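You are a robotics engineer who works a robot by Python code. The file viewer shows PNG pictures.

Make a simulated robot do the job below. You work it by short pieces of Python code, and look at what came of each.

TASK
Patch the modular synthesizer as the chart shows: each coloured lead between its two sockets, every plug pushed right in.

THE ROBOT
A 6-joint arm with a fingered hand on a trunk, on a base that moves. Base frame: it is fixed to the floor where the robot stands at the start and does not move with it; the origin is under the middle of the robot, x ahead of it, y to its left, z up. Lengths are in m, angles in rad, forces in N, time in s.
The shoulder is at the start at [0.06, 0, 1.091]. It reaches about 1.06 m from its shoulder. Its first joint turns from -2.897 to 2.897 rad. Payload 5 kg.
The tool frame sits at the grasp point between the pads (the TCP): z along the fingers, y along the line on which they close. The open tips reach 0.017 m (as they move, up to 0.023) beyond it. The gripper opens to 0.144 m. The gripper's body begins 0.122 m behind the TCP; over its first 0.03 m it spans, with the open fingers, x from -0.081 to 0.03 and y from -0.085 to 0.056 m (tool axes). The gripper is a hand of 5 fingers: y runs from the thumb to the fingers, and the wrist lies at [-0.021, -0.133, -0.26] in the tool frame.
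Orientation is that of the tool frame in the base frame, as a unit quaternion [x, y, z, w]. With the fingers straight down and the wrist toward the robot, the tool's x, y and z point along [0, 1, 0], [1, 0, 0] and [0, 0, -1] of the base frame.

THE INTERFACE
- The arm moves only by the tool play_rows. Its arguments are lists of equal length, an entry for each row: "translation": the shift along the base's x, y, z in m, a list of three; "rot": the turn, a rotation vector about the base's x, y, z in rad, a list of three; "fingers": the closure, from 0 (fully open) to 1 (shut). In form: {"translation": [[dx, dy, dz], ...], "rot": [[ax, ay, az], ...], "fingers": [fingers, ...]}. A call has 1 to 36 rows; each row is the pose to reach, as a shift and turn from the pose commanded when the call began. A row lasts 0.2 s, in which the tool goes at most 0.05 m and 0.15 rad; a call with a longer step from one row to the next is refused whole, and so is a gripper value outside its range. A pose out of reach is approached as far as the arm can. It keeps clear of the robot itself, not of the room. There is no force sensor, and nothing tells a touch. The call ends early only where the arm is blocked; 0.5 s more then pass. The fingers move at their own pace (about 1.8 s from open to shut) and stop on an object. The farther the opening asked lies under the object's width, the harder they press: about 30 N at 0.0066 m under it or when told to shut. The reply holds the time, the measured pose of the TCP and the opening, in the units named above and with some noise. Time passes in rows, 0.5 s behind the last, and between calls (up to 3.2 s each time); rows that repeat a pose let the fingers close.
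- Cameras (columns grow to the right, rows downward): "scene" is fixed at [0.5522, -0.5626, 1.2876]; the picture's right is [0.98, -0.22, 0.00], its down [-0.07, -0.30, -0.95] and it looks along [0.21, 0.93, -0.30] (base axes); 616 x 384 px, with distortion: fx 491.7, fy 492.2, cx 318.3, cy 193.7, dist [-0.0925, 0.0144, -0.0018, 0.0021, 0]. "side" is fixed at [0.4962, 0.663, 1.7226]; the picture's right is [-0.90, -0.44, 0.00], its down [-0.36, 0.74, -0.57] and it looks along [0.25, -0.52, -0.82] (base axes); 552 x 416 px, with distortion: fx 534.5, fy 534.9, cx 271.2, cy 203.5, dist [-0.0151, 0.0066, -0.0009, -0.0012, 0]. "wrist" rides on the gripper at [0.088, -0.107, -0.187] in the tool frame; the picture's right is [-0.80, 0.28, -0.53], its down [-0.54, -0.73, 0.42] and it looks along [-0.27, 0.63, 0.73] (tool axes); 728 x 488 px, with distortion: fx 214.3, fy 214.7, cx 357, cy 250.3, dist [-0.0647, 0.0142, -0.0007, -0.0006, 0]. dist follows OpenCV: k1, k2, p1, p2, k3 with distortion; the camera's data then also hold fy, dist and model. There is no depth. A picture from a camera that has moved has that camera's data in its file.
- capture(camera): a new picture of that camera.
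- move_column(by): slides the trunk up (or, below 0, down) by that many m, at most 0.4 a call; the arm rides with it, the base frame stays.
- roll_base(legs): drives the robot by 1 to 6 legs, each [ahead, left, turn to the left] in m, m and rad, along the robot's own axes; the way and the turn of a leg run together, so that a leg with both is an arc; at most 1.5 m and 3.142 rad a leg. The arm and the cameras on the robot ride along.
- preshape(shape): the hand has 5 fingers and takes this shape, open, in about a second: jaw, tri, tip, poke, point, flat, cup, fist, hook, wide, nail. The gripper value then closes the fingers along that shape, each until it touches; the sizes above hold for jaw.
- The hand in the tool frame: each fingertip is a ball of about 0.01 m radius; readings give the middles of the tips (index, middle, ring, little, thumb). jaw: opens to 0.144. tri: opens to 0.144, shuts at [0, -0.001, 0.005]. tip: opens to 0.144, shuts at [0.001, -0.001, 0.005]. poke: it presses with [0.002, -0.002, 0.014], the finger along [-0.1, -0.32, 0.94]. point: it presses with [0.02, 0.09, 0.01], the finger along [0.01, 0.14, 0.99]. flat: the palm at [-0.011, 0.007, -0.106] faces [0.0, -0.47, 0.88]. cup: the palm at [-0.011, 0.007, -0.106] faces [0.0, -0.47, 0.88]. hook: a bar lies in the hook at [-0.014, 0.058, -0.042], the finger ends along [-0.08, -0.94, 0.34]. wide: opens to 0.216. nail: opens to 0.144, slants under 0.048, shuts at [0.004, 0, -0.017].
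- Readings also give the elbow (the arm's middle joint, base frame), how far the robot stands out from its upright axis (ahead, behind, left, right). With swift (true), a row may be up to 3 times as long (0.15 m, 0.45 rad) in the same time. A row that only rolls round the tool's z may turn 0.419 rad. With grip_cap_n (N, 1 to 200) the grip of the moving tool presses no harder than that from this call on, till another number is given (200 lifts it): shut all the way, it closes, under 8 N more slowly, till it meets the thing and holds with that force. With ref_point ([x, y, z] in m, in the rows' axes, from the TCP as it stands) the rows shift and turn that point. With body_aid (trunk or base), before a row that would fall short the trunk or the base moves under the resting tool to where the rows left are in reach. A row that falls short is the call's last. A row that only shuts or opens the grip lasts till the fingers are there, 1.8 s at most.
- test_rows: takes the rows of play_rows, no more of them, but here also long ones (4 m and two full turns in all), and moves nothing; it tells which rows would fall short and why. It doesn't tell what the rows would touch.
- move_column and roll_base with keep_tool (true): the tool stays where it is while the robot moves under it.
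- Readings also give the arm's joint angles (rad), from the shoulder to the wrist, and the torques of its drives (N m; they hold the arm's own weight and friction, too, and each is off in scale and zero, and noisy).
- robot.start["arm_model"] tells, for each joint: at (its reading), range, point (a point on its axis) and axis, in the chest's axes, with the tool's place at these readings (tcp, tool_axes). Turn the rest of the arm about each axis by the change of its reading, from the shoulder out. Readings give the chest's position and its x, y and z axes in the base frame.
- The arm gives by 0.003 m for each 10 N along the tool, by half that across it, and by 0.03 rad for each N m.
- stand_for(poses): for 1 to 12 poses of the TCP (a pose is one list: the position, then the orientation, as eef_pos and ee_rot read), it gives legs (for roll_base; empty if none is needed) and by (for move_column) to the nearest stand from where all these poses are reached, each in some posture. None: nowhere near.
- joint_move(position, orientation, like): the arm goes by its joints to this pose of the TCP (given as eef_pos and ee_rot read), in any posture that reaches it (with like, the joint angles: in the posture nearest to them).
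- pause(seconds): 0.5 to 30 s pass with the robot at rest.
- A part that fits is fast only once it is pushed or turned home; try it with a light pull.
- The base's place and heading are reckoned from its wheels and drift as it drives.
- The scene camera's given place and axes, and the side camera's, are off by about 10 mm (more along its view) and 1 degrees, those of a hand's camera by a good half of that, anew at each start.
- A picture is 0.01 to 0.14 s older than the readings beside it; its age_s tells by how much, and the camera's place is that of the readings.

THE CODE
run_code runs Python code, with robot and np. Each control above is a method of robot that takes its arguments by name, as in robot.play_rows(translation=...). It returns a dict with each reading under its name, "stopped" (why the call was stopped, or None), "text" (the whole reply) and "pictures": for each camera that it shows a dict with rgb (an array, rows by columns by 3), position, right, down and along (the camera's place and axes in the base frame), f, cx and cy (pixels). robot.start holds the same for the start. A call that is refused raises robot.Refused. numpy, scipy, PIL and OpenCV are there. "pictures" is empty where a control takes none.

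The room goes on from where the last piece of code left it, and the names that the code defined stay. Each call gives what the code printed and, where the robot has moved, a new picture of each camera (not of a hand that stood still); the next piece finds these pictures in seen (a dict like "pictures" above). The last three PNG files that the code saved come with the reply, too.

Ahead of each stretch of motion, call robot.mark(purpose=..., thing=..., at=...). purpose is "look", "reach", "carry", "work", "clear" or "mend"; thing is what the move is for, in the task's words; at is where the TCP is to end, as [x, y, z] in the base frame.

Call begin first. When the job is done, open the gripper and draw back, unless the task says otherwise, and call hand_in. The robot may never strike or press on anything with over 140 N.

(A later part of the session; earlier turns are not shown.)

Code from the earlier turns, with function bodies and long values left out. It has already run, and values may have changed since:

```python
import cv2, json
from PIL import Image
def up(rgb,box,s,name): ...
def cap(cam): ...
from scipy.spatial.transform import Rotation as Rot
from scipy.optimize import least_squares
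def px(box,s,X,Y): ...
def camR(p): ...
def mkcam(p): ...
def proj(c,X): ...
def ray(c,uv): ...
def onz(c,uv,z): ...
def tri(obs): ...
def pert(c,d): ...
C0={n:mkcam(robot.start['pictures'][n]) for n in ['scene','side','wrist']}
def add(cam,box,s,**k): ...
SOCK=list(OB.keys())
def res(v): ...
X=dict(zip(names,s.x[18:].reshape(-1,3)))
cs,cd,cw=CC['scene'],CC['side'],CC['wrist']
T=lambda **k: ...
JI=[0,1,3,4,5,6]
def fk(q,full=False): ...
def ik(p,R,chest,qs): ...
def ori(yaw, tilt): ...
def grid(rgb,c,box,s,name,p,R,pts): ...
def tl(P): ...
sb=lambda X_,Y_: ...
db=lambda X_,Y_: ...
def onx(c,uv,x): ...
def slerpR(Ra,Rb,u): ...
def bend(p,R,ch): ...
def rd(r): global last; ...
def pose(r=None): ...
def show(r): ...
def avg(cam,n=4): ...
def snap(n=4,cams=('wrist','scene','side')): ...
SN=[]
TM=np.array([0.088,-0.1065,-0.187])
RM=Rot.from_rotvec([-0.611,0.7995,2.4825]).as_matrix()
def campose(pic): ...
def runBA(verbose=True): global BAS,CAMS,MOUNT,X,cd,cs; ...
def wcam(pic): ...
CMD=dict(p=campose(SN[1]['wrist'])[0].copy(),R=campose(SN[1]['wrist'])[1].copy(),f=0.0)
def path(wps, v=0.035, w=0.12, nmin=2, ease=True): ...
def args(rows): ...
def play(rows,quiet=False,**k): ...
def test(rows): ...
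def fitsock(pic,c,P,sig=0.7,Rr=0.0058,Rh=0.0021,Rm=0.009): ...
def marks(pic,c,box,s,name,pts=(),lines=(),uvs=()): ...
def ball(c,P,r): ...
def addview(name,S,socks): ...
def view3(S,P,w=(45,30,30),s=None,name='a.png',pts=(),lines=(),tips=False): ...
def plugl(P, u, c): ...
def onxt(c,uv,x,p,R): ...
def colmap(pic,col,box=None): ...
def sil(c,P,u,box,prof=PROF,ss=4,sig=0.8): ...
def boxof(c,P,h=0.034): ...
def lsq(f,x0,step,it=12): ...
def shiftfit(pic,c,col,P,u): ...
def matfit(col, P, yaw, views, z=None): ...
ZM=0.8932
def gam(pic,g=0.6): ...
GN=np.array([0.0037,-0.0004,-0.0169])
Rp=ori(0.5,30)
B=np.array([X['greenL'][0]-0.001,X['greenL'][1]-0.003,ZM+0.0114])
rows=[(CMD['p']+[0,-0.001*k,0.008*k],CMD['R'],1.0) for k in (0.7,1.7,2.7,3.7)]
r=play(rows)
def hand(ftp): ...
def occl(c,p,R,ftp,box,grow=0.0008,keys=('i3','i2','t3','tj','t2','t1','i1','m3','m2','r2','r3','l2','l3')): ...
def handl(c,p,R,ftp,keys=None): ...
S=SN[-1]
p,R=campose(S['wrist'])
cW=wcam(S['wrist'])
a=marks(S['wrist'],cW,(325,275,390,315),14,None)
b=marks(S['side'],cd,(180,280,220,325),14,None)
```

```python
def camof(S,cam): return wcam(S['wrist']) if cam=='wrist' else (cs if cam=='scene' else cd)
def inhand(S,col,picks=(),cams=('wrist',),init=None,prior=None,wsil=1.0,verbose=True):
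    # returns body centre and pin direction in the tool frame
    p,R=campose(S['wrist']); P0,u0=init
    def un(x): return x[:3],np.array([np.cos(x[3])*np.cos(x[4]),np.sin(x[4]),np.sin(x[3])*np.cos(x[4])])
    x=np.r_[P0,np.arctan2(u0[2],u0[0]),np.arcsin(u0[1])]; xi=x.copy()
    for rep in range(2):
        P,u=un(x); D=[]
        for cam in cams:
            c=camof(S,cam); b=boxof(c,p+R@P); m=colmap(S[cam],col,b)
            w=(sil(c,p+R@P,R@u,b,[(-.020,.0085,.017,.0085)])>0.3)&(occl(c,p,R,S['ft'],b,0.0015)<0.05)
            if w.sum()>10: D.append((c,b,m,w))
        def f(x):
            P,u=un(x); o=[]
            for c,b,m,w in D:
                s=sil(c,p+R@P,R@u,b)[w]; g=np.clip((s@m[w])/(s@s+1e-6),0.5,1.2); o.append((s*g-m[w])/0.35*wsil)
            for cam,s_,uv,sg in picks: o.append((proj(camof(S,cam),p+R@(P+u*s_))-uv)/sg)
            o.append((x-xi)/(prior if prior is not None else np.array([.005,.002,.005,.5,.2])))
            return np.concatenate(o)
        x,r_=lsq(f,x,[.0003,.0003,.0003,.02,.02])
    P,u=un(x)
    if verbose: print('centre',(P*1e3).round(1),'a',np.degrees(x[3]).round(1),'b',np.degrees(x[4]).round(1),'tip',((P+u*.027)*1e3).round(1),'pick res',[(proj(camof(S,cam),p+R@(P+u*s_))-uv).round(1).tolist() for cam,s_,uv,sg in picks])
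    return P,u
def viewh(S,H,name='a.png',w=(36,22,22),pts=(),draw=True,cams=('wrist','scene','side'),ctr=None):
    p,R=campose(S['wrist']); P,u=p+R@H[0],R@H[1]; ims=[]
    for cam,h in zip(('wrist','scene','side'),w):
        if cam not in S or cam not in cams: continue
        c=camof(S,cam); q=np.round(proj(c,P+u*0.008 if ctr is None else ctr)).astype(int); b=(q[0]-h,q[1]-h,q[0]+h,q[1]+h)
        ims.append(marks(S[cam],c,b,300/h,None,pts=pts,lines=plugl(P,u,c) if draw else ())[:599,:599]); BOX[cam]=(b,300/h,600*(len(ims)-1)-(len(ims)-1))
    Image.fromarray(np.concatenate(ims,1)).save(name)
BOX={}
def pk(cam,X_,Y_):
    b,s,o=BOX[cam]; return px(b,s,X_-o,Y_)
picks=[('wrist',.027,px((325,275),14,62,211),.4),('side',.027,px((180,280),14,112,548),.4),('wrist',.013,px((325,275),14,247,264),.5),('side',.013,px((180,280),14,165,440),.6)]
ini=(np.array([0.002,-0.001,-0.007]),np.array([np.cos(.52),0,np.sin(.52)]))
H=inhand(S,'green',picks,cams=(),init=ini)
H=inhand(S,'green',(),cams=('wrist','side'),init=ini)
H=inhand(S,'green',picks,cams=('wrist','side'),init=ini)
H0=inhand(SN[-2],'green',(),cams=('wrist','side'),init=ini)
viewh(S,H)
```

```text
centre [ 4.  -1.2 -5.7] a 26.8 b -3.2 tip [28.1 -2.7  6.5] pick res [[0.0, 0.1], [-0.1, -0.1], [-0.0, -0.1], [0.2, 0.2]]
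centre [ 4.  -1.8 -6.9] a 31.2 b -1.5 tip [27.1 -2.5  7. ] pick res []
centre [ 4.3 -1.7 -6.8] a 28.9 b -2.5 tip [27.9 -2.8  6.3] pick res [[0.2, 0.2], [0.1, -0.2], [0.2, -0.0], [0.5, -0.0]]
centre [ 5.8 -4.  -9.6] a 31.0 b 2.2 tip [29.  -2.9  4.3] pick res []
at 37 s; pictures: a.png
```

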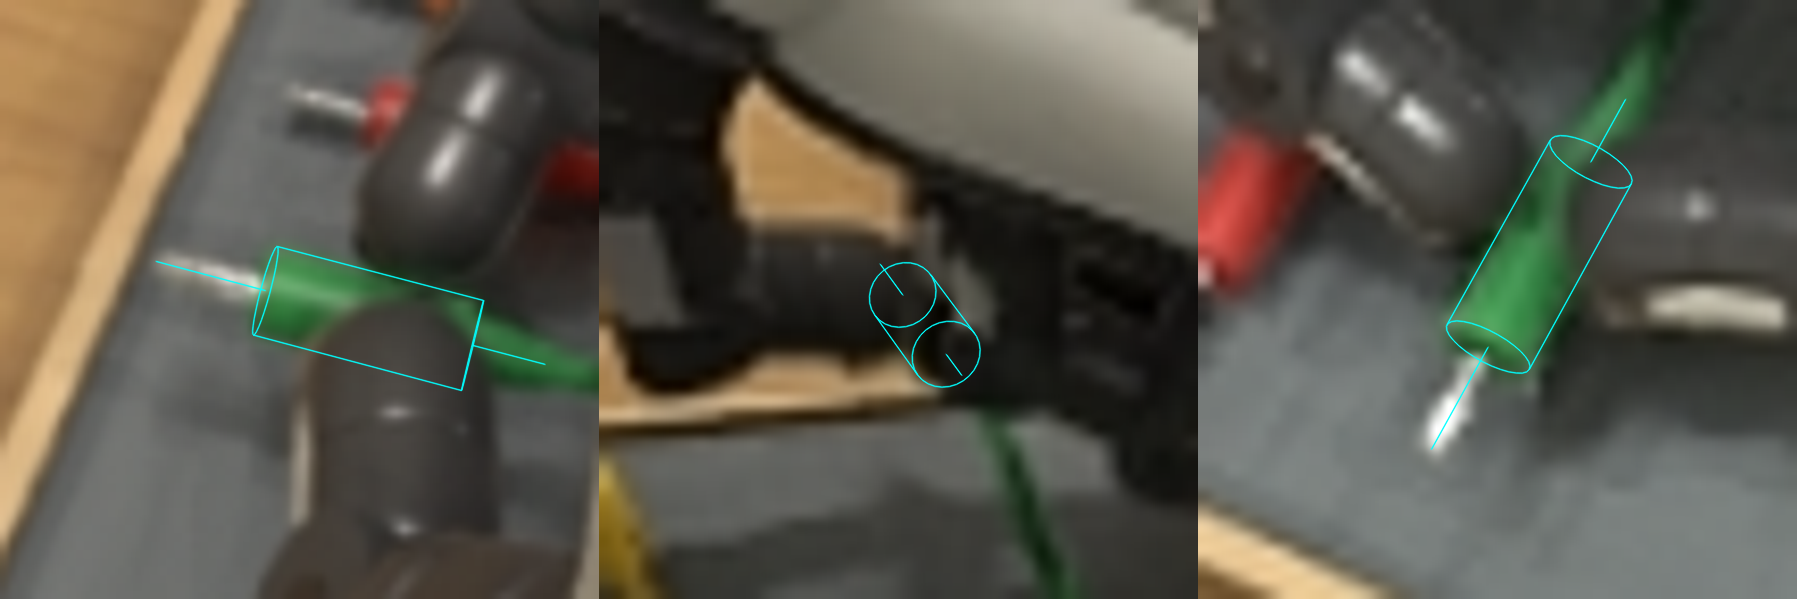

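```python
ZS=0.9417
KN=[np.array([0.9592-0.004*(y-0.2)/0.4*1.0,y,ZS]) for yc in (0.386,0.316,0.246,0.176,0.106,0.036) for y in (yc+0.0165,yc-0.0165)]
FT_N=np.array([[0.004,0.012,-0.016],[-0.012,-0.005,-0.072],[-0.035,-0.01,-0.083],[-0.051,-0.011,-0.092],[0.003,-0.0145,-0.0175]])
def cyl_d(P,c0,r,h):
    dr=np.hypot(P[:,0]-c0[0],P[:,1]-c0[1])-r; dz=P[:,2]-(c0[2]+h)
    return np.where((dr>0)&(dz>0),np.hypot(dr,dz),np.maximum(dr,dz))
def clear(p,R,plugs=(),ftp=FT_N,op=0.0,mat=()):
    f=np.array(ftp,float).copy(); f[0,1]+=op/2; f[4,1]-=op/2
    Ps=[];rs=[];nm=[]
    for k,(a,b,r_) in hand(f).items():
        for t in np.linspace(0,1,7): Ps.append(p+R@(a*(1-t)+b*t)); rs.append(r_); nm.append(k)
    P=np.array(Ps); rs=np.array(rs); out={}
    def put(n,d):
        d=d-rs; i=np.argmin(d)
        if n not in out or d[i]*1e3<out[n][0]: out[n]=(round(d[i]*1e3,1),nm[i])
    put('mat',P[:,2]-ZM)
    q=np.stack([np.abs(P[:,0]-0.9075)-0.066,np.abs(P[:,1]-0.211)-0.2185,P[:,2]-ZS],1); put('case',np.linalg.norm(np.maximum(q,0),axis=1)+np.minimum(q.max(1),0))
    for k in KN: put('knob',cyl_d(P,k,0.008,0.014))
    put('chart',-((P[:,0]-1.0309)*0.867-(P[:,2]-0.9564)*0.498))
    for n in plugs: put(n,np.minimum(cyl_d(P,X[n],0.0055,0.027),cyl_d(P,X[n],0.003,0.037)))
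    for n,c0,u in mat:
        s=np.clip((P-c0)@u,-0.014,0.010); put(n,np.linalg.norm(P-c0-s[:,None]*u,axis=1)-0.0055)
    return out
def ins_pose(H,yaw,tip):
    # tool pose that stands the held plug upright with its pin's tip at 'tip'
    P,u=H; a=np.degrees(np.arctan2(u[2],abs(u[0]))); R=ori(yaw,(a-90) if u[0]>0 else (90-a))
    w=R@u; ax=np.cross(w,[0,0,-1.]); R=Rot.from_rotvec(ax/max(np.linalg.norm(ax),1e-9)*np.arcsin(np.linalg.norm(ax))).as_matrix()@R
    return np.array(tip)-R@(P+u*0.027),R
def mkH(a,side):
    a=np.radians(a); u=np.array([side*np.cos(a),0,np.sin(a)]); dn=np.array([-side*np.sin(a),0,np.cos(a)])
    return (np.array([0.0037,-0.001,-0.0169])+dn*0.0088+u*0.005,u)
print(mkH(30,1),H)
USED=dict(red=('oPITCH','iPITCH'),yellow=('oGATE','iGATE'),blue=('oRAMP','iFSOUND'),green=('oSINE','iCUTOFF'),purple=('oCURVE','iLEVEL'),orange=('oLOW','iASOUND'))
ALL=[n for v in USED.values() for n in v]
for n in ALL:
    print(n)
    for HH,yaws in ([(mkH(30,1),(-20,0,15,30,45,60,90))] if n[0]=='i' else [(mkH(50,-1),(-30,-45,-60,-90,-120,-135,-150))]):
        for yaw in yaws:
            p,R=ins_pose(HH,yaw,X[n]-[0,0,0.014]); o=clear(p,R,[m for m in ALL if m!=n],op=0.006)
            print('   ',yaw,{k:(float(v[0]),v[1]) for k,v in o.items() if v[0]<4})
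```

```text
(array([ 0.0036, -0.001 , -0.0068]), array([0.866, 0.   , 0.5  ])) (array([ 0.0043, -0.0017, -0.0068]), array([ 0.8748, -0.0428,  0.4825]))
oPITCH
    -30 {'case': (3.1, 'l1'), 'oGATE': (-1.7, 'm2'), 'oRAMP': (-12.4, 'r1')}
    -45 {'oGATE': (-0.1, 'i3'), 'oRAMP': (-10.2, 'm1')}
    -60 {'oGATE': (-7.3, 'i3'), 'oRAMP': (0.5, 'm1')}
    -90 {'oGATE': (-4.6, 'i3')}
    -120 {}
    -135 {}
    -150 {}
iPITCH
    -20 {'knob': (-2.3, 'i2'), 'oPITCH': (0.7, 't2'), 'oGATE': (-10.8, 't2'), 'oRAMP': (-1.7, 't3')}
    0 {'knob': (-5.2, 'i2'), 'oPITCH': (3.6, 't1'), 'oGATE': (1.9, 't2'), 'oRAMP': (-13.7, 't3')}
    15 {'knob': (0.2, 'i2'), 'oRAMP': (-3.8, 't3')}
    30 {}
    45 {'oPITCH': (3.7, 'palmA')}
    60 {'oPITCH': (-0.4, 'i1'), 'oSINE': (2.3, 'tj')}
    90 {'oGATE': (-9.9, 'i2'), 'oSINE': (-13.8, 't2')}
oGATE
    -30 {'case': (3.0, 'l1'), 'iPITCH': (-0.3, 'i2'), 'oRAMP': (-5.1, 'm2'), 'oSINE': (3.3, 'r1')}
    -45 {'oRAMP': (0.7, 'm2')}
    -60 {'oRAMP': (-5.6, 'i3')}
    -90 {'oPITCH': (-2.9, 't3'), 'oRAMP': (-4.8, 'i2')}
    -120 {'oPITCH': (-10.9, 't3')}
    -135 {'oPITCH': (-3.3, 't3')}
    -150 {'oPITCH': (3.0, 't3')}
iGATE
    -20 {'knob': (-2.3, 'i2'), 'oPITCH': (-15.5, 'cam'), 'oSINE': (0.7, 't2')}
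    0 {'knob': (-4.9, 'i2'), 'oSINE': (3.6, 't1'), 'oCURVE': (-0.5, 't3')}
    15 {'knob': (0.9, 'i2'), 'oCURVE': (-10.9, 't3')}
    30 {'oCURVE': (-9.5, 't3')}
    45 {'oSINE': (3.7, 'palmA'), 'oCURVE': (-0.2, 't3')}
    60 {'oSINE': (-0.4, 'i1'), 'oLOW': (2.1, 'tj')}
    90 {'iFSOUND': (1.0, 'tj'), 'oLOW': (-13.6, 't2')}
oRAMP
    -30 {'case': (3.1, 'l1'), 'iPITCH': (1.4, 'i2'), 'oSINE': (-12.7, 'r1')}
    -45 {'oSINE': (-10.1, 'm1')}
    -60 {'oSINE': (0.4, 'm1')}
    -90 {'oGATE': (-2.3, 't3')}
    -120 {'oPITCH': (-1.9, 't2'), 'oGATE': (-10.0, 't3')}
    -135 {'oGATE': (-1.4, 't3')}
    -150 {}
iFSOUND
    -20 {'knob': (-5.5, 'i2'), 'oGATE': (-21.8, 'cam'), 'oRAMP': (-9.3, 'cam'), 'oCURVE': (-10.7, 't2')}
    0 {'knob': (-0.4, 'i2'), 'oCURVE': (1.8, 't2'), 'oLOW': (-0.4, 't3')}
    15 {'knob': (-0.9, 'i2'), 'oLOW': (-10.9, 't3')}
    30 {'oLOW': (-9.6, 't3')}
    45 {'iGATE': (-1.5, 'i2'), 'oLOW': (-0.3, 't3')}
    60 {'iGATE': (-12.3, 'i2')}
    90 {'iCUTOFF': (-2.3, 't3'), 'oCURVE': (-9.9, 'i2')}
oSINE
    -30 {'case': (3.0, 'l1'), 'oCURVE': (-8.6, 'r1')}
    -45 {}
    -60 {}
    -90 {}
    -120 {'oRAMP': (-1.8, 't2')}
    -135 {'iPITCH': (0.3, 'tj')}
    -150 {'iPITCH': (-5.2, 't2')}
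iCUTOFF
    -20 {'knob': (-5.6, 'i2'), 'oRAMP': (-20.5, 'cam'), 'oCURVE': (0.6, 't2'), 'oLOW': (-14.8, 'tj')}
    0 {'knob': (-1.8, 'i2'), 'iFSOUND': (3.1, 'm2'), 'oCURVE': (3.5, 't1'), 'oLOW': (-4.0, 't2')}
    15 {'knob': (-1.0, 'i2'), 'iFSOUND': (2.2, 'm2')}
    30 {'iGATE': (-0.3, 'i1'), 'iFSOUND': (1.7, 'm2')}
    45 {'iGATE': (-5.9, 'i1'), 'iFSOUND': (-2.2, 'i3'), 'oCURVE': (3.6, 'palmA')}
    60 {'iGATE': (0.8, 'i1'), 'iFSOUND': (-10.1, 'i3'), 'oCURVE': (-0.5, 'i1')}
    90 {'iFSOUND': (-1.6, 'i3'), 'iASOUND': (-1.5, 't3')}
oCURVE
    -30 {'case': (3.1, 'l1'), 'iFSOUND': (-0.2, 'i2'), 'oLOW': (-7.8, 'm2')}
    -45 {'oLOW': (-8.3, 'm2')}
    -60 {'oLOW': (-3.4, 'i2')}
    -90 {'oLOW': (2.5, 'i2')}
    -120 {}
    -135 {}
    -150 {}
iLEVEL
    -20 {'knob': (-5.4, 'i2'), 'oSINE': (-20.6, 'cam')}
    0 {'knob': (-1.7, 'i2'), 'iASOUND': (3.1, 'm2')}
    15 {'knob': (-0.6, 'i2'), 'iFSOUND': (3.9, 'palmA'), 'iASOUND': (2.3, 'm2')}
    30 {'iASOUND': (1.8, 'm2')}
    45 {'iCUTOFF': (-6.9, 'i1'), 'oLOW': (3.7, 'palmA'), 'iASOUND': (-2.4, 'i3')}
    60 {'iCUTOFF': (-8.4, 'i2'), 'iASOUND': (-10.4, 'i3')}
    90 {'iASOUND': (-1.3, 'i3')}
oLOW
    -30 {'case': (3.0, 'l1'), 'iCUTOFF': (-3.9, 'i2')}
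    -45 {}
    -60 {}
    -90 {'oCURVE': (-0.6, 'tj')}
    -120 {'oCURVE': (-8.1, 't2')}
    -135 {'iGATE': (0.6, 'tj')}
    -150 {'iGATE': (-5.0, 't2')}
iASOUND
    -20 {'knob': (-5.5, 'i2'), 'oSINE': (-9.0, 'cam'), 'oLOW': (-6.0, 't2')}
    0 {'knob': (-0.4, 'i2'), 'oLOW': (0.2, 't1')}
    15 {'knob': (-0.8, 'i2')}
    30 {'iCUTOFF': (2.5, 'm2')}
    45 {'iFSOUND': (-6.7, 'i1'), 'iCUTOFF': (-0.5, 'i3')}
    60 {'iFSOUND': (-8.7, 'i2'), 'iCUTOFF': (-9.5, 'i3'), 'oLOW': (-0.1, 'i1')}
    90 {'iCUTOFF': (-0.2, 'i3'), 'iLEVEL': (-2.5, 't3'), 'oLOW': (-3.7, 'i1')}
at 37 s; pictures: none, as the robot has not moved
```

```python
def at(H,c,R): return np.array(c)-R@H[0]
def check(rows,plugs=(),thr=6,ikk=True):
    worst={}; q=np.array(last['joint angles']); ch=np.array(last['chest position']); qs=[]
    for k,(p,R,f) in enumerate(rows):
        for n,v in clear(p,R,plugs).items():
            if v[0]<thr and (n not in worst or v[0]<worst[n][0]): worst[n]=(float(v[0]),v[1],k)
        if ikk: q,e=ik(p,R,ch,q); qs.append(np.r_[q[JI],e])
    print('rows',len(rows),'near',worst)
    if ikk:
        qs=np.array(qs); print('q end',qs[-1].round(2),'min|q6|',np.abs(qs[:,4]).min().round(2),'max step',np.abs(np.diff(qs[:,:6],axis=0)).max(0).round(2) if len(qs)>1 else 0,'ikerr',qs[:,6].max().round(4))
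pE,RE=ins_pose(H,30,X['iCUTOFF']+[0,0,0.012])
R1=ori(5,2);R2=ori(20,-42)
rows=path([(at(H,[0.765,0.345,0.965],R1),R1,1),(at(H,[0.835,0.215,1.01],R2),R2,1),(pE+[-0.008,0.012,0.014],RE,1),(pE,RE,1)],v=[0.025,0.03,0.025,0.01],w=0.12)
check(rows); test(rows)
r=play(rows); print(r['joint torques'])
S=snap(3); H1=inhand(S,'green',(),cams=('wrist','scene'),init=H); viewh(S,H1,pts=[X['iCUTOFF']])
```

```text
rows 21 near {}
q end [ 0.17  0.03  1.77 -0.85  0.24 -0.44  0.  ] min|q6| 0.24 max step [0.05 0.02 0.06 0.16 0.11 0.08] ikerr 0.0
every row is in reach
fingertips at the last pose, as now bent (base frame): [[0.919, 0.103, 0.986], [0.88, 0.132, 1.029], [0.878, 0.128, 1.055], [0.876, 0.126, 1.072], [0.896, 0.09, 0.987]]
t 41.4 rows 21 pos [0.9167 0.0817 0.9832] err mm [-0. -2.  2.] rot err [-0.002 -0.    -0.001] open 0.0033 idx [ 0.0053  0.0109 -0.0156] thumb [ 0.0023 -0.0138 -0.0177] q [0.178, 0.028, 0.0, 1.765, -0.806, 0.237, -0.487] chest [0.1767, 0.2781, 0.8203]
[0.13, -22.58, -0.25, -20.1, -0.43, -2.16, 0.4]
centre [ 4.8 -1.5 -5.7] a 19.1 b 1.4 tip [30.3 -0.9  3.1] pick res []
at 41 s; pictures: scene, wrist, side, a.png
```

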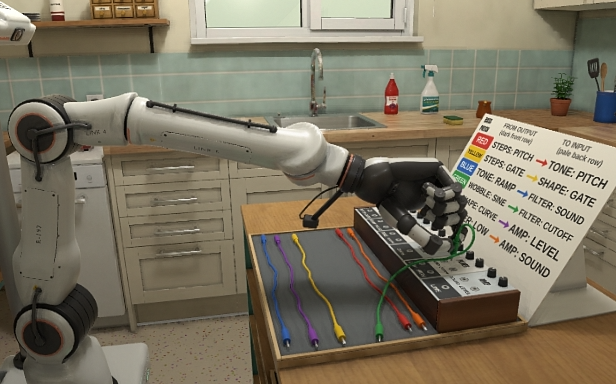

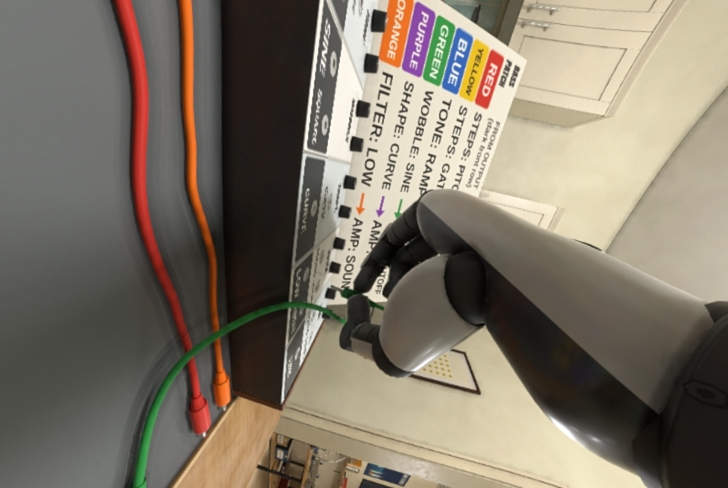

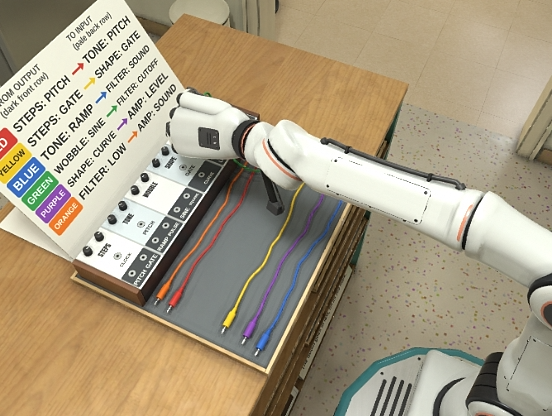

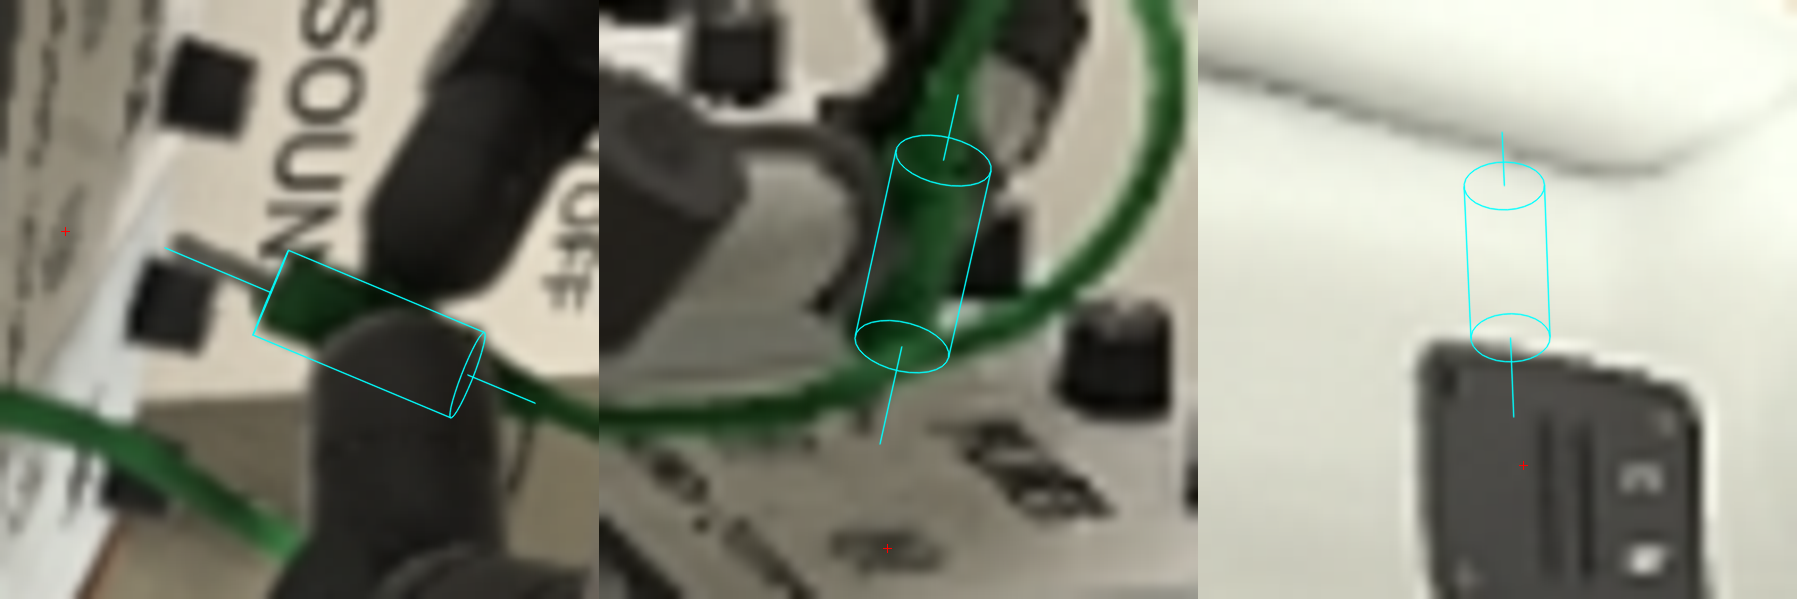

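```python
S=snap(8,('wrist','scene'))
up(gam(S['wrist'],.7),(300,260,400,340),13,'a.png')
up(gam(S['scene'],.7),(425,215,490,290),16,'b.png')
up(S['scene']['rgb'],(340,150,530,350),6,'c.png')
```

```text
at 41 s; pictures: a.png, b.png, c.png
```

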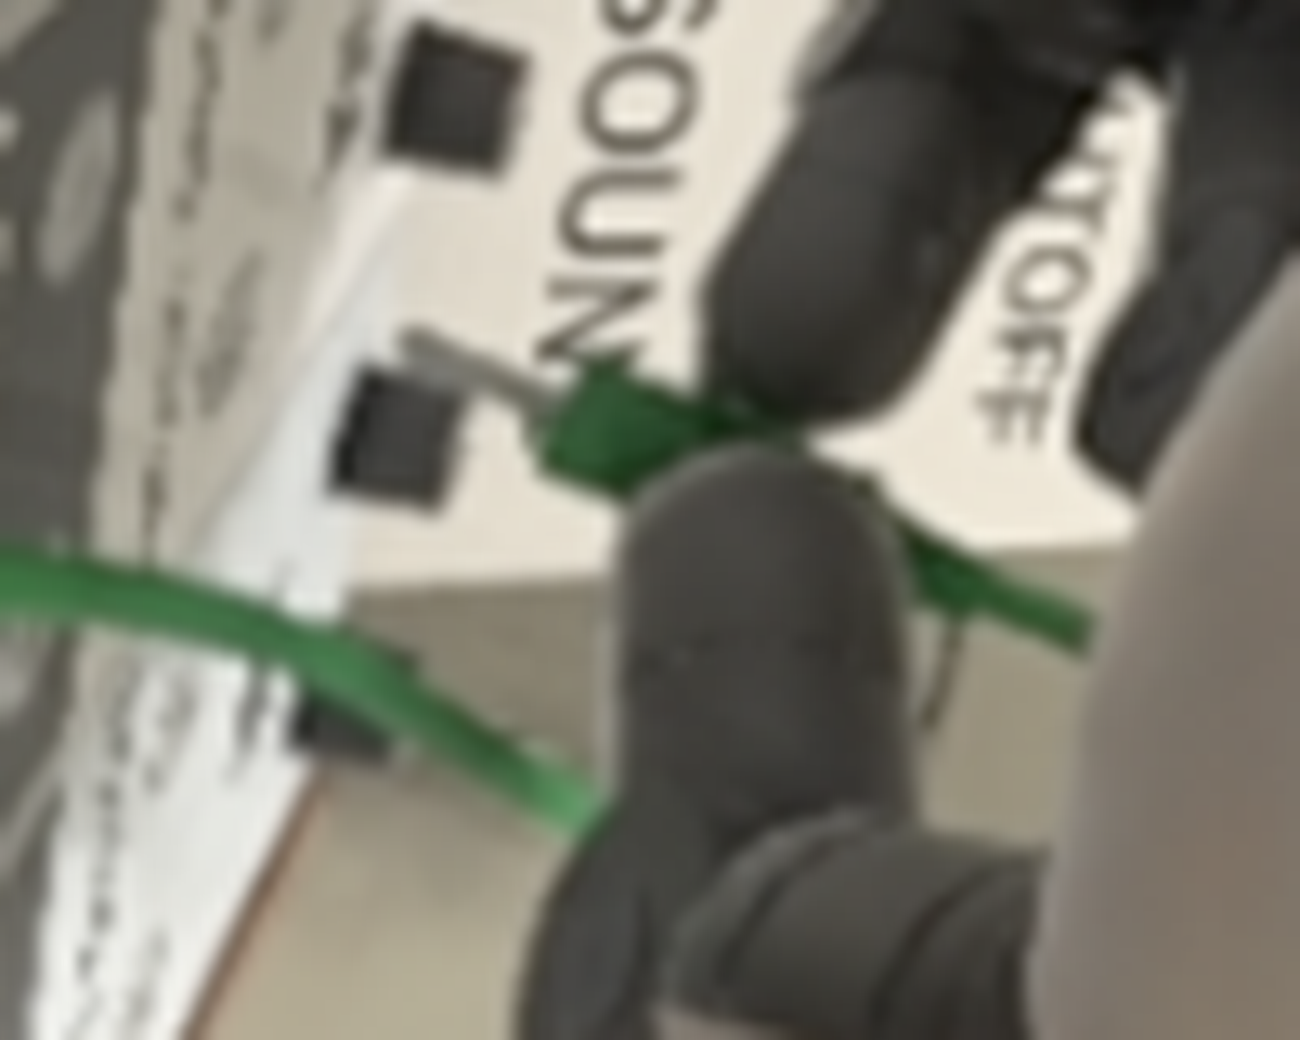

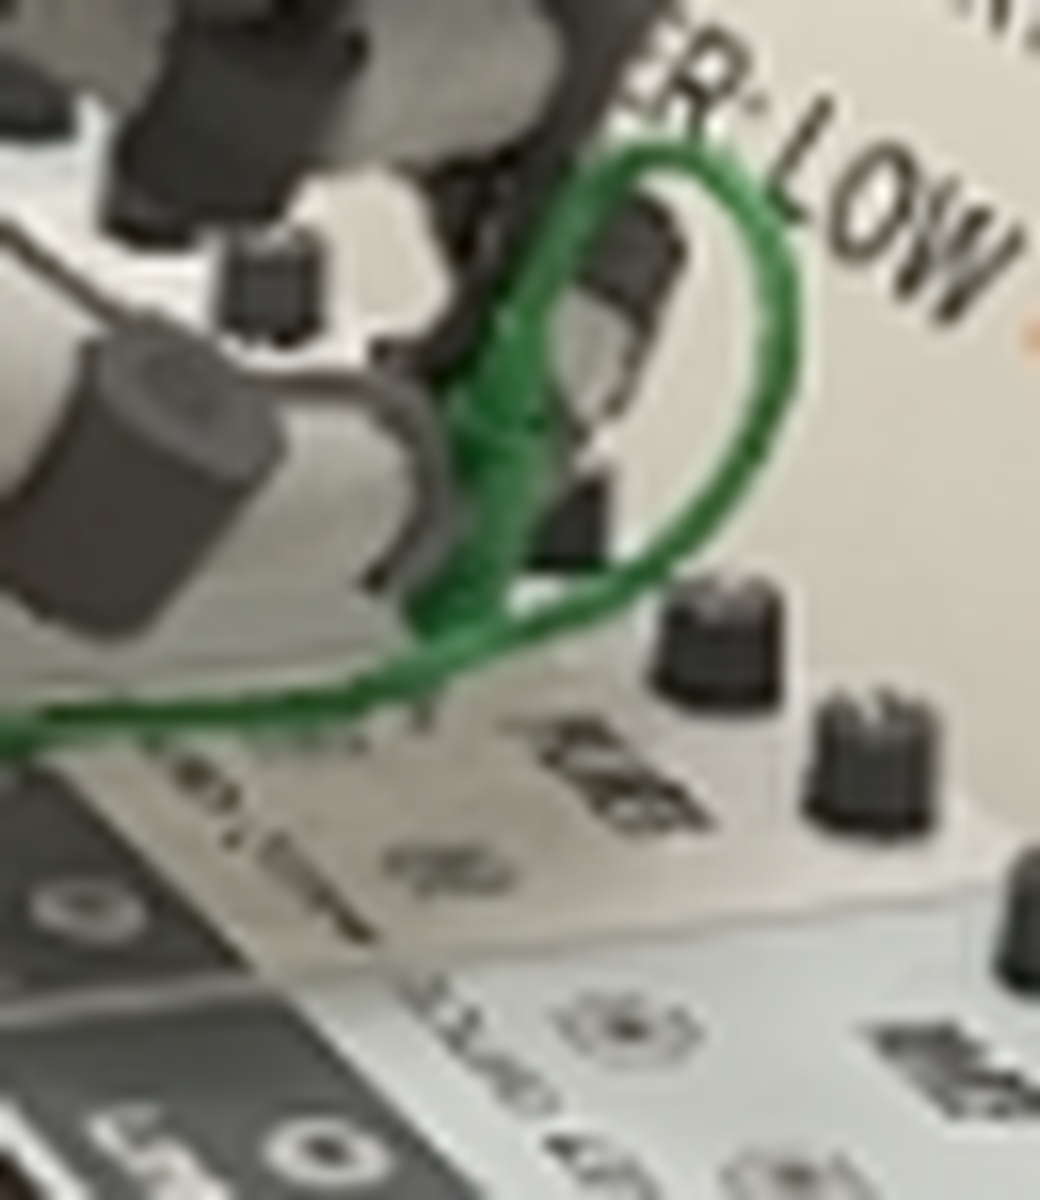

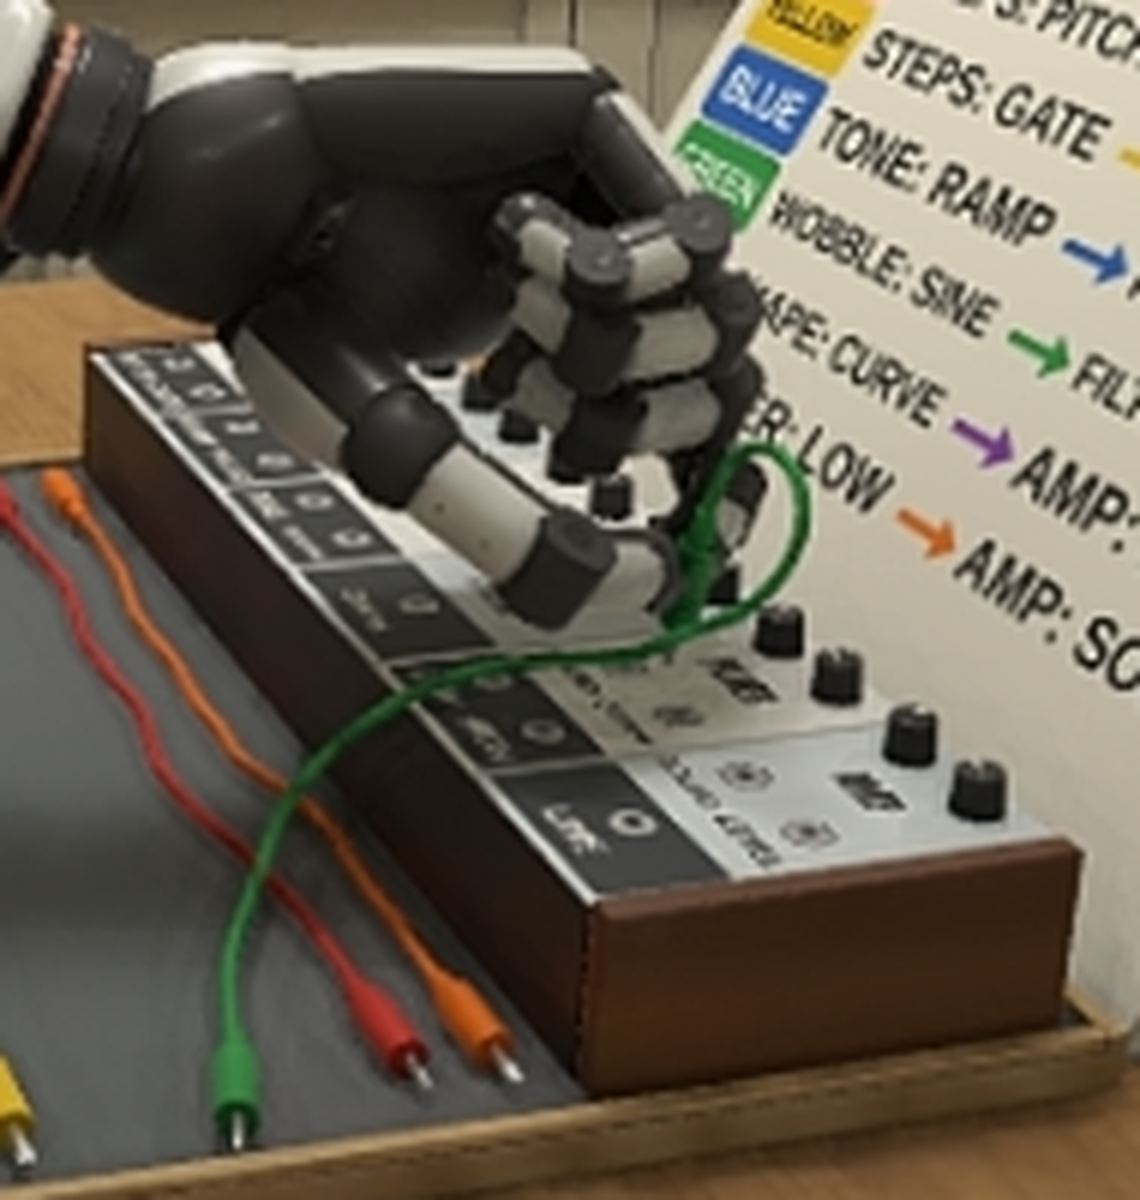

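```python
picks=[('wrist',.027,px((300,260),13,401,337),.3),('scene',.027,px((425,215),16,420,730),.35),('wrist',.013,px((300,260),13,560,412),.6),('wrist',-.022,px((300,260),13,990,598),.6),('scene',-.022,px((425,215),16,522,310),.6),('scene',-.013,px((425,215),16,502,408),.5)]
H1=inhand(S,'green',picks,cams=(),init=H)
p,R=campose(S['wrist']); tip=p+R@(H1[0]+H1[1]*.027)
print('tip-socket',(tip-X['iCUTOFF'])*1e3,'dir',R@H1[1])
cW=wcam(S['wrist'])
for n in ['iCUTOFF','oLOW','oHIGH','oCURVE','oSQUARE','oSINE','iGATE','iFSOUND']:
    o=fitsock(S['wrist'],cW,X[n]); print(n,(o[0]-proj(cW,X[n])).round(2),round(o[1],2))
viewh(S,H1,pts=[X['iCUTOFF']])
```

```text
centre [ 4.6 -1.9 -7.8] a 17.8 b 1.9 tip [30.3 -1.1  0.5] pick res [[-0.0, 0.1], [0.1, -0.2], [0.5, -0.0], [-0.9, -0.4], [-0.2, 0.8], [-0.1, -0.6]]
tip-socket [-2.431   3.9908 14.2101] dir [-0.0331  0.2029 -0.9786]
iCUTOFF [-0.33  1.6 ] 0.5
oLOW [0.53 1.18] 0.2
oHIGH [-1.    5.16] 0.38
oCURVE [0.49 0.59] 0.25
oSQUARE [0.93 0.61] 0.3
oSINE [1.22 0.24] 0.32
iGATE [-1.31  4.94] 0.6
iFSOUND [-0.1   1.26] 0.51
at 41 s; pictures: a.png
```

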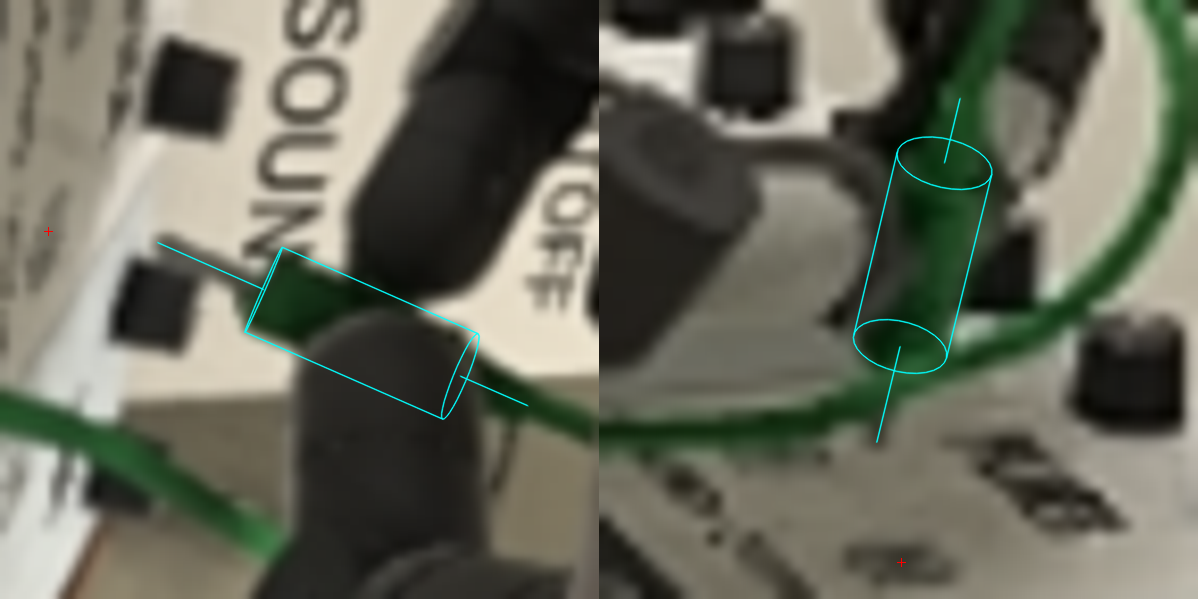

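```python
def locate(S,socks=None,extra=(),verbose=True,thr=0.36):
    # corrects the wrist picture's pose with the sockets it shows
    pic=S['wrist']; 
    if 'orig' not in pic: pic['orig']={k:np.array(pic[k]) for k in('position','right','down','along')}
    pic.update(pic['orig']); p,R=campose(pic); c=wcam(pic); obs=[]
    for n in (socks or SOCK):
        uv=proj(c,X[n])
        if (X[n]-c['t'])@c['R'][:,2]<0.04 or c['t'][2]<ZS+0.02 or not(15<uv[0]<713 and 15<uv[1]<473): continue
        if occl(c,p,R,S['ft'],(int(uv[0])-3,int(uv[1])-3,int(uv[0])+4,int(uv[1])+4),0.001,keys=[k for k in hand(S['ft']) if k not in('cam','wrist')]).max()>0: continue
        o=fitsock(pic,c,X[n])
        if o and o[1]<thr and np.abs(o[0]-uv).max()<3 and (o[2][1]>0 if n[0]=='o' else o[2][1]<0): obs.append((X[n],o[0],0.25,n))
    obs+=list(extra)
    def cam(d):
        Rn=Rot.from_rotvec(d[3:]).as_matrix()@R; q=dict(C0['wrist']); q['t']=p+d[:3]+Rn@TM; q['R']=Rn@RM; return q
    def f(d):
        c=pert(cam(d),MOUNT); return np.concatenate([(proj(c,P)-uv)/sg for P,uv,sg,n in obs]+[d/[.001,.001,.0008,.004,.004,.004]])
    s=least_squares(f,np.zeros(6),loss='soft_l1',x_scale=1e-3); q=cam(s.x)
    pic['position']=q['t']; pic['right'],pic['down'],pic['along']=q['R'].T
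    if verbose: print('locate',(s.x*1e3).round(1),{n:(proj(pert(q,MOUNT),P)-uv).round(1).tolist() for P,uv,sg,n in obs})
locate(S,extra=[(X['iCUTOFF'],px((300,260),13,230,338),0.5,'man')])
H1=inhand(S,'green',picks,cams=(),init=H)
p,R=campose(S['wrist']); tip=p+R@(H1[0]+H1[1]*.027)
print('tip-socket',(tip-X['iCUTOFF'])*1e3,'dir',R@H1[1],'hand-cmd',(p-CMD['p'])*1e3,Rot.from_matrix(R@CMD['R'].T).as_rotvec())
print(proj(cs,X['iCUTOFF']),px((425,215),16,450,870))
for a in (18,21,24,27):
    for yaw in (30,40):
        u=np.array([np.cos(np.radians(a)),0,np.sin(np.radians(a))]); pp,RR=ins_pose((H1[0],u),yaw,X['iCUTOFF']-[0,0,.014]); print(a,yaw,{k:(float(v[0]),v[1]) for k,v in clear(pp,RR,op=.006).items()})
```

```text
locate [ 1.1  0.5 -0.7 -0.9 -1.7  2.8] {'oSINE': [-0.1, 0.0], 'oSQUARE': [0.0, -0.1], 'oCURVE': [0.1, 0.3], 'oLOW': [-0.1, -0.0], 'oLINE': [-0.0, -0.1], 'man': [0.3, -0.3]}
centre [ 4.8 -2.2 -8.4] a 17.7 b 1.7 tip [30.5 -1.4 -0.2] pick res [[0.0, 0.1], [0.1, -0.1], [0.6, -0.0], [-0.7, -0.4], [-0.2, 0.9], [-0.1, -0.5]]
tip-socket [-1.9856  4.838  13.6343] dir [-0.0346  0.2023 -0.9787] hand-cmd [ 0.3139 -1.7798  0.7104] [-0.001  -0.0004  0.0051]
[452.6493 268.7065] [452.625 268.875]
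18 30 {'mat': (16.3, 'cam'), 'case': (5.7, 'i2'), 'knob': (2.0, 'i1'), 'chart': (70.2, 'i1')}
18 40 {'mat': (16.3, 'cam'), 'case': (5.7, 'i2'), 'knob': (10.5, 'i2'), 'chart': (76.3, 'i2')}
21 30 {'mat': (27.6, 'cam'), 'case': (6.4, 'i2'), 'knob': (3.1, 'i1'), 'chart': (71.1, 'i1')}
21 40 {'mat': (27.6, 'cam'), 'case': (6.4, 'i2'), 'knob': (10.4, 'i2'), 'chart': (76.6, 'i2')}
24 30 {'mat': (38.0, 'cam'), 'case': (7.1, 'i2'), 'knob': (4.4, 'i2'), 'chart': (71.7, 'i2')}
24 40 {'mat': (38.0, 'cam'), 'case': (7.1, 'i2'), 'knob': (10.4, 'i2'), 'chart': (76.8, 'i2')}
27 30 {'mat': (48.3, 'cam'), 'case': (7.8, 'i2'), 'knob': (4.5, 'i2'), 'chart': (72.0, 'i2')}
27 40 {'mat': (48.3, 'cam'), 'case': (7.8, 'i2'), 'knob': (10.3, 'i2'), 'chart': (77.1, 'i2')}
at 41 s; pictures: none, as the robot has not moved
```

```python
def sync(S):
    p,R=campose(S['wrist']); CMD['p']=p.copy(); CMD['R']=R.copy()
def aim(H,yaw,tip,aeff=None):
    P,u=H
    if aeff is None: return ins_pose(H,yaw,tip)
    b=u[1]; a=np.radians(aeff); ue=np.array([np.sign(u[0])*np.cos(a)*np.sqrt(1-b*b),b,np.sin(a)*np.sqrt(1-b*b)])
    _,R=ins_pose((P,ue),yaw,tip); return np.array(tip)-R@(P+u*.027),R
sync(S)
pE,RE=aim(H1,35,X['iCUTOFF']+[0,0,0.003],22)
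rows=path([(pE,RE,1)],v=0.006,w=0.06,nmin=3); check(rows)
r=play(rows)
S=snap(6,('wrist','scene')); locate(S)
def viewg(S,H,sock,name='a.png',w=(24,15,15),g=0.6,cams=('wrist','scene','side'),draw=True):
    p,R=campose(S['wrist']); P,u=p+R@H[0],R@H[1]; ims=[];ims2=[]
    for cam,h in zip(('wrist','scene','side'),w):
        if cam not in S or cam not in cams: continue
        c=camof(S,cam); q=np.round(proj(c,P+u*0.012)).astype(int); b=(q[0]-h,q[1]-h,q[0]+h,q[1]+h); pic=dict(rgb=gam(S[cam],g))
        BOX[cam]=(b,300/h,600*len(ims))
        ims.append(marks(pic,c,b,300/h,None)); t=np.linspace(0,2*np.pi,30)
        ims2.append(marks(pic,c,b,300/h,None,pts=[X[sock]],lines=plugl(P,u,c)+[X[sock]+0.0058*np.c_[np.cos(t),np.sin(t),0*t]]))
    im=np.concatenate(ims,1)
    if draw: im=np.concatenate([im,np.concatenate(ims2,1)],0)
    Image.fromarray(im).save(name)
viewg(S,H1,'iCUTOFF')
```

```text
rows 5 near {}
q end [ 0.18  0.02  1.84 -1.27  0.13 -0.12  0.  ] min|q6| 0.13 max step [0.   0.   0.02 0.14 0.04 0.12] ikerr 0.0
t 42.7 rows 5 pos [0.9197 0.0825 0.9729] err mm [-0.1  1.   0.2] rot err [ 0.001  0.006 -0.   ] open 0.0033 idx [ 0.0053  0.0109 -0.0156] thumb [ 0.0023 -0.0138 -0.0177] q [0.183, 0.021, 0.0, 1.833, -1.168, 0.127, -0.218] chest [0.1767, 0.278, 0.8203]
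locate [0. 0. 0. 0. 0. 0.] {}
at 43 s; pictures: scene, wrist, side, a.png
```

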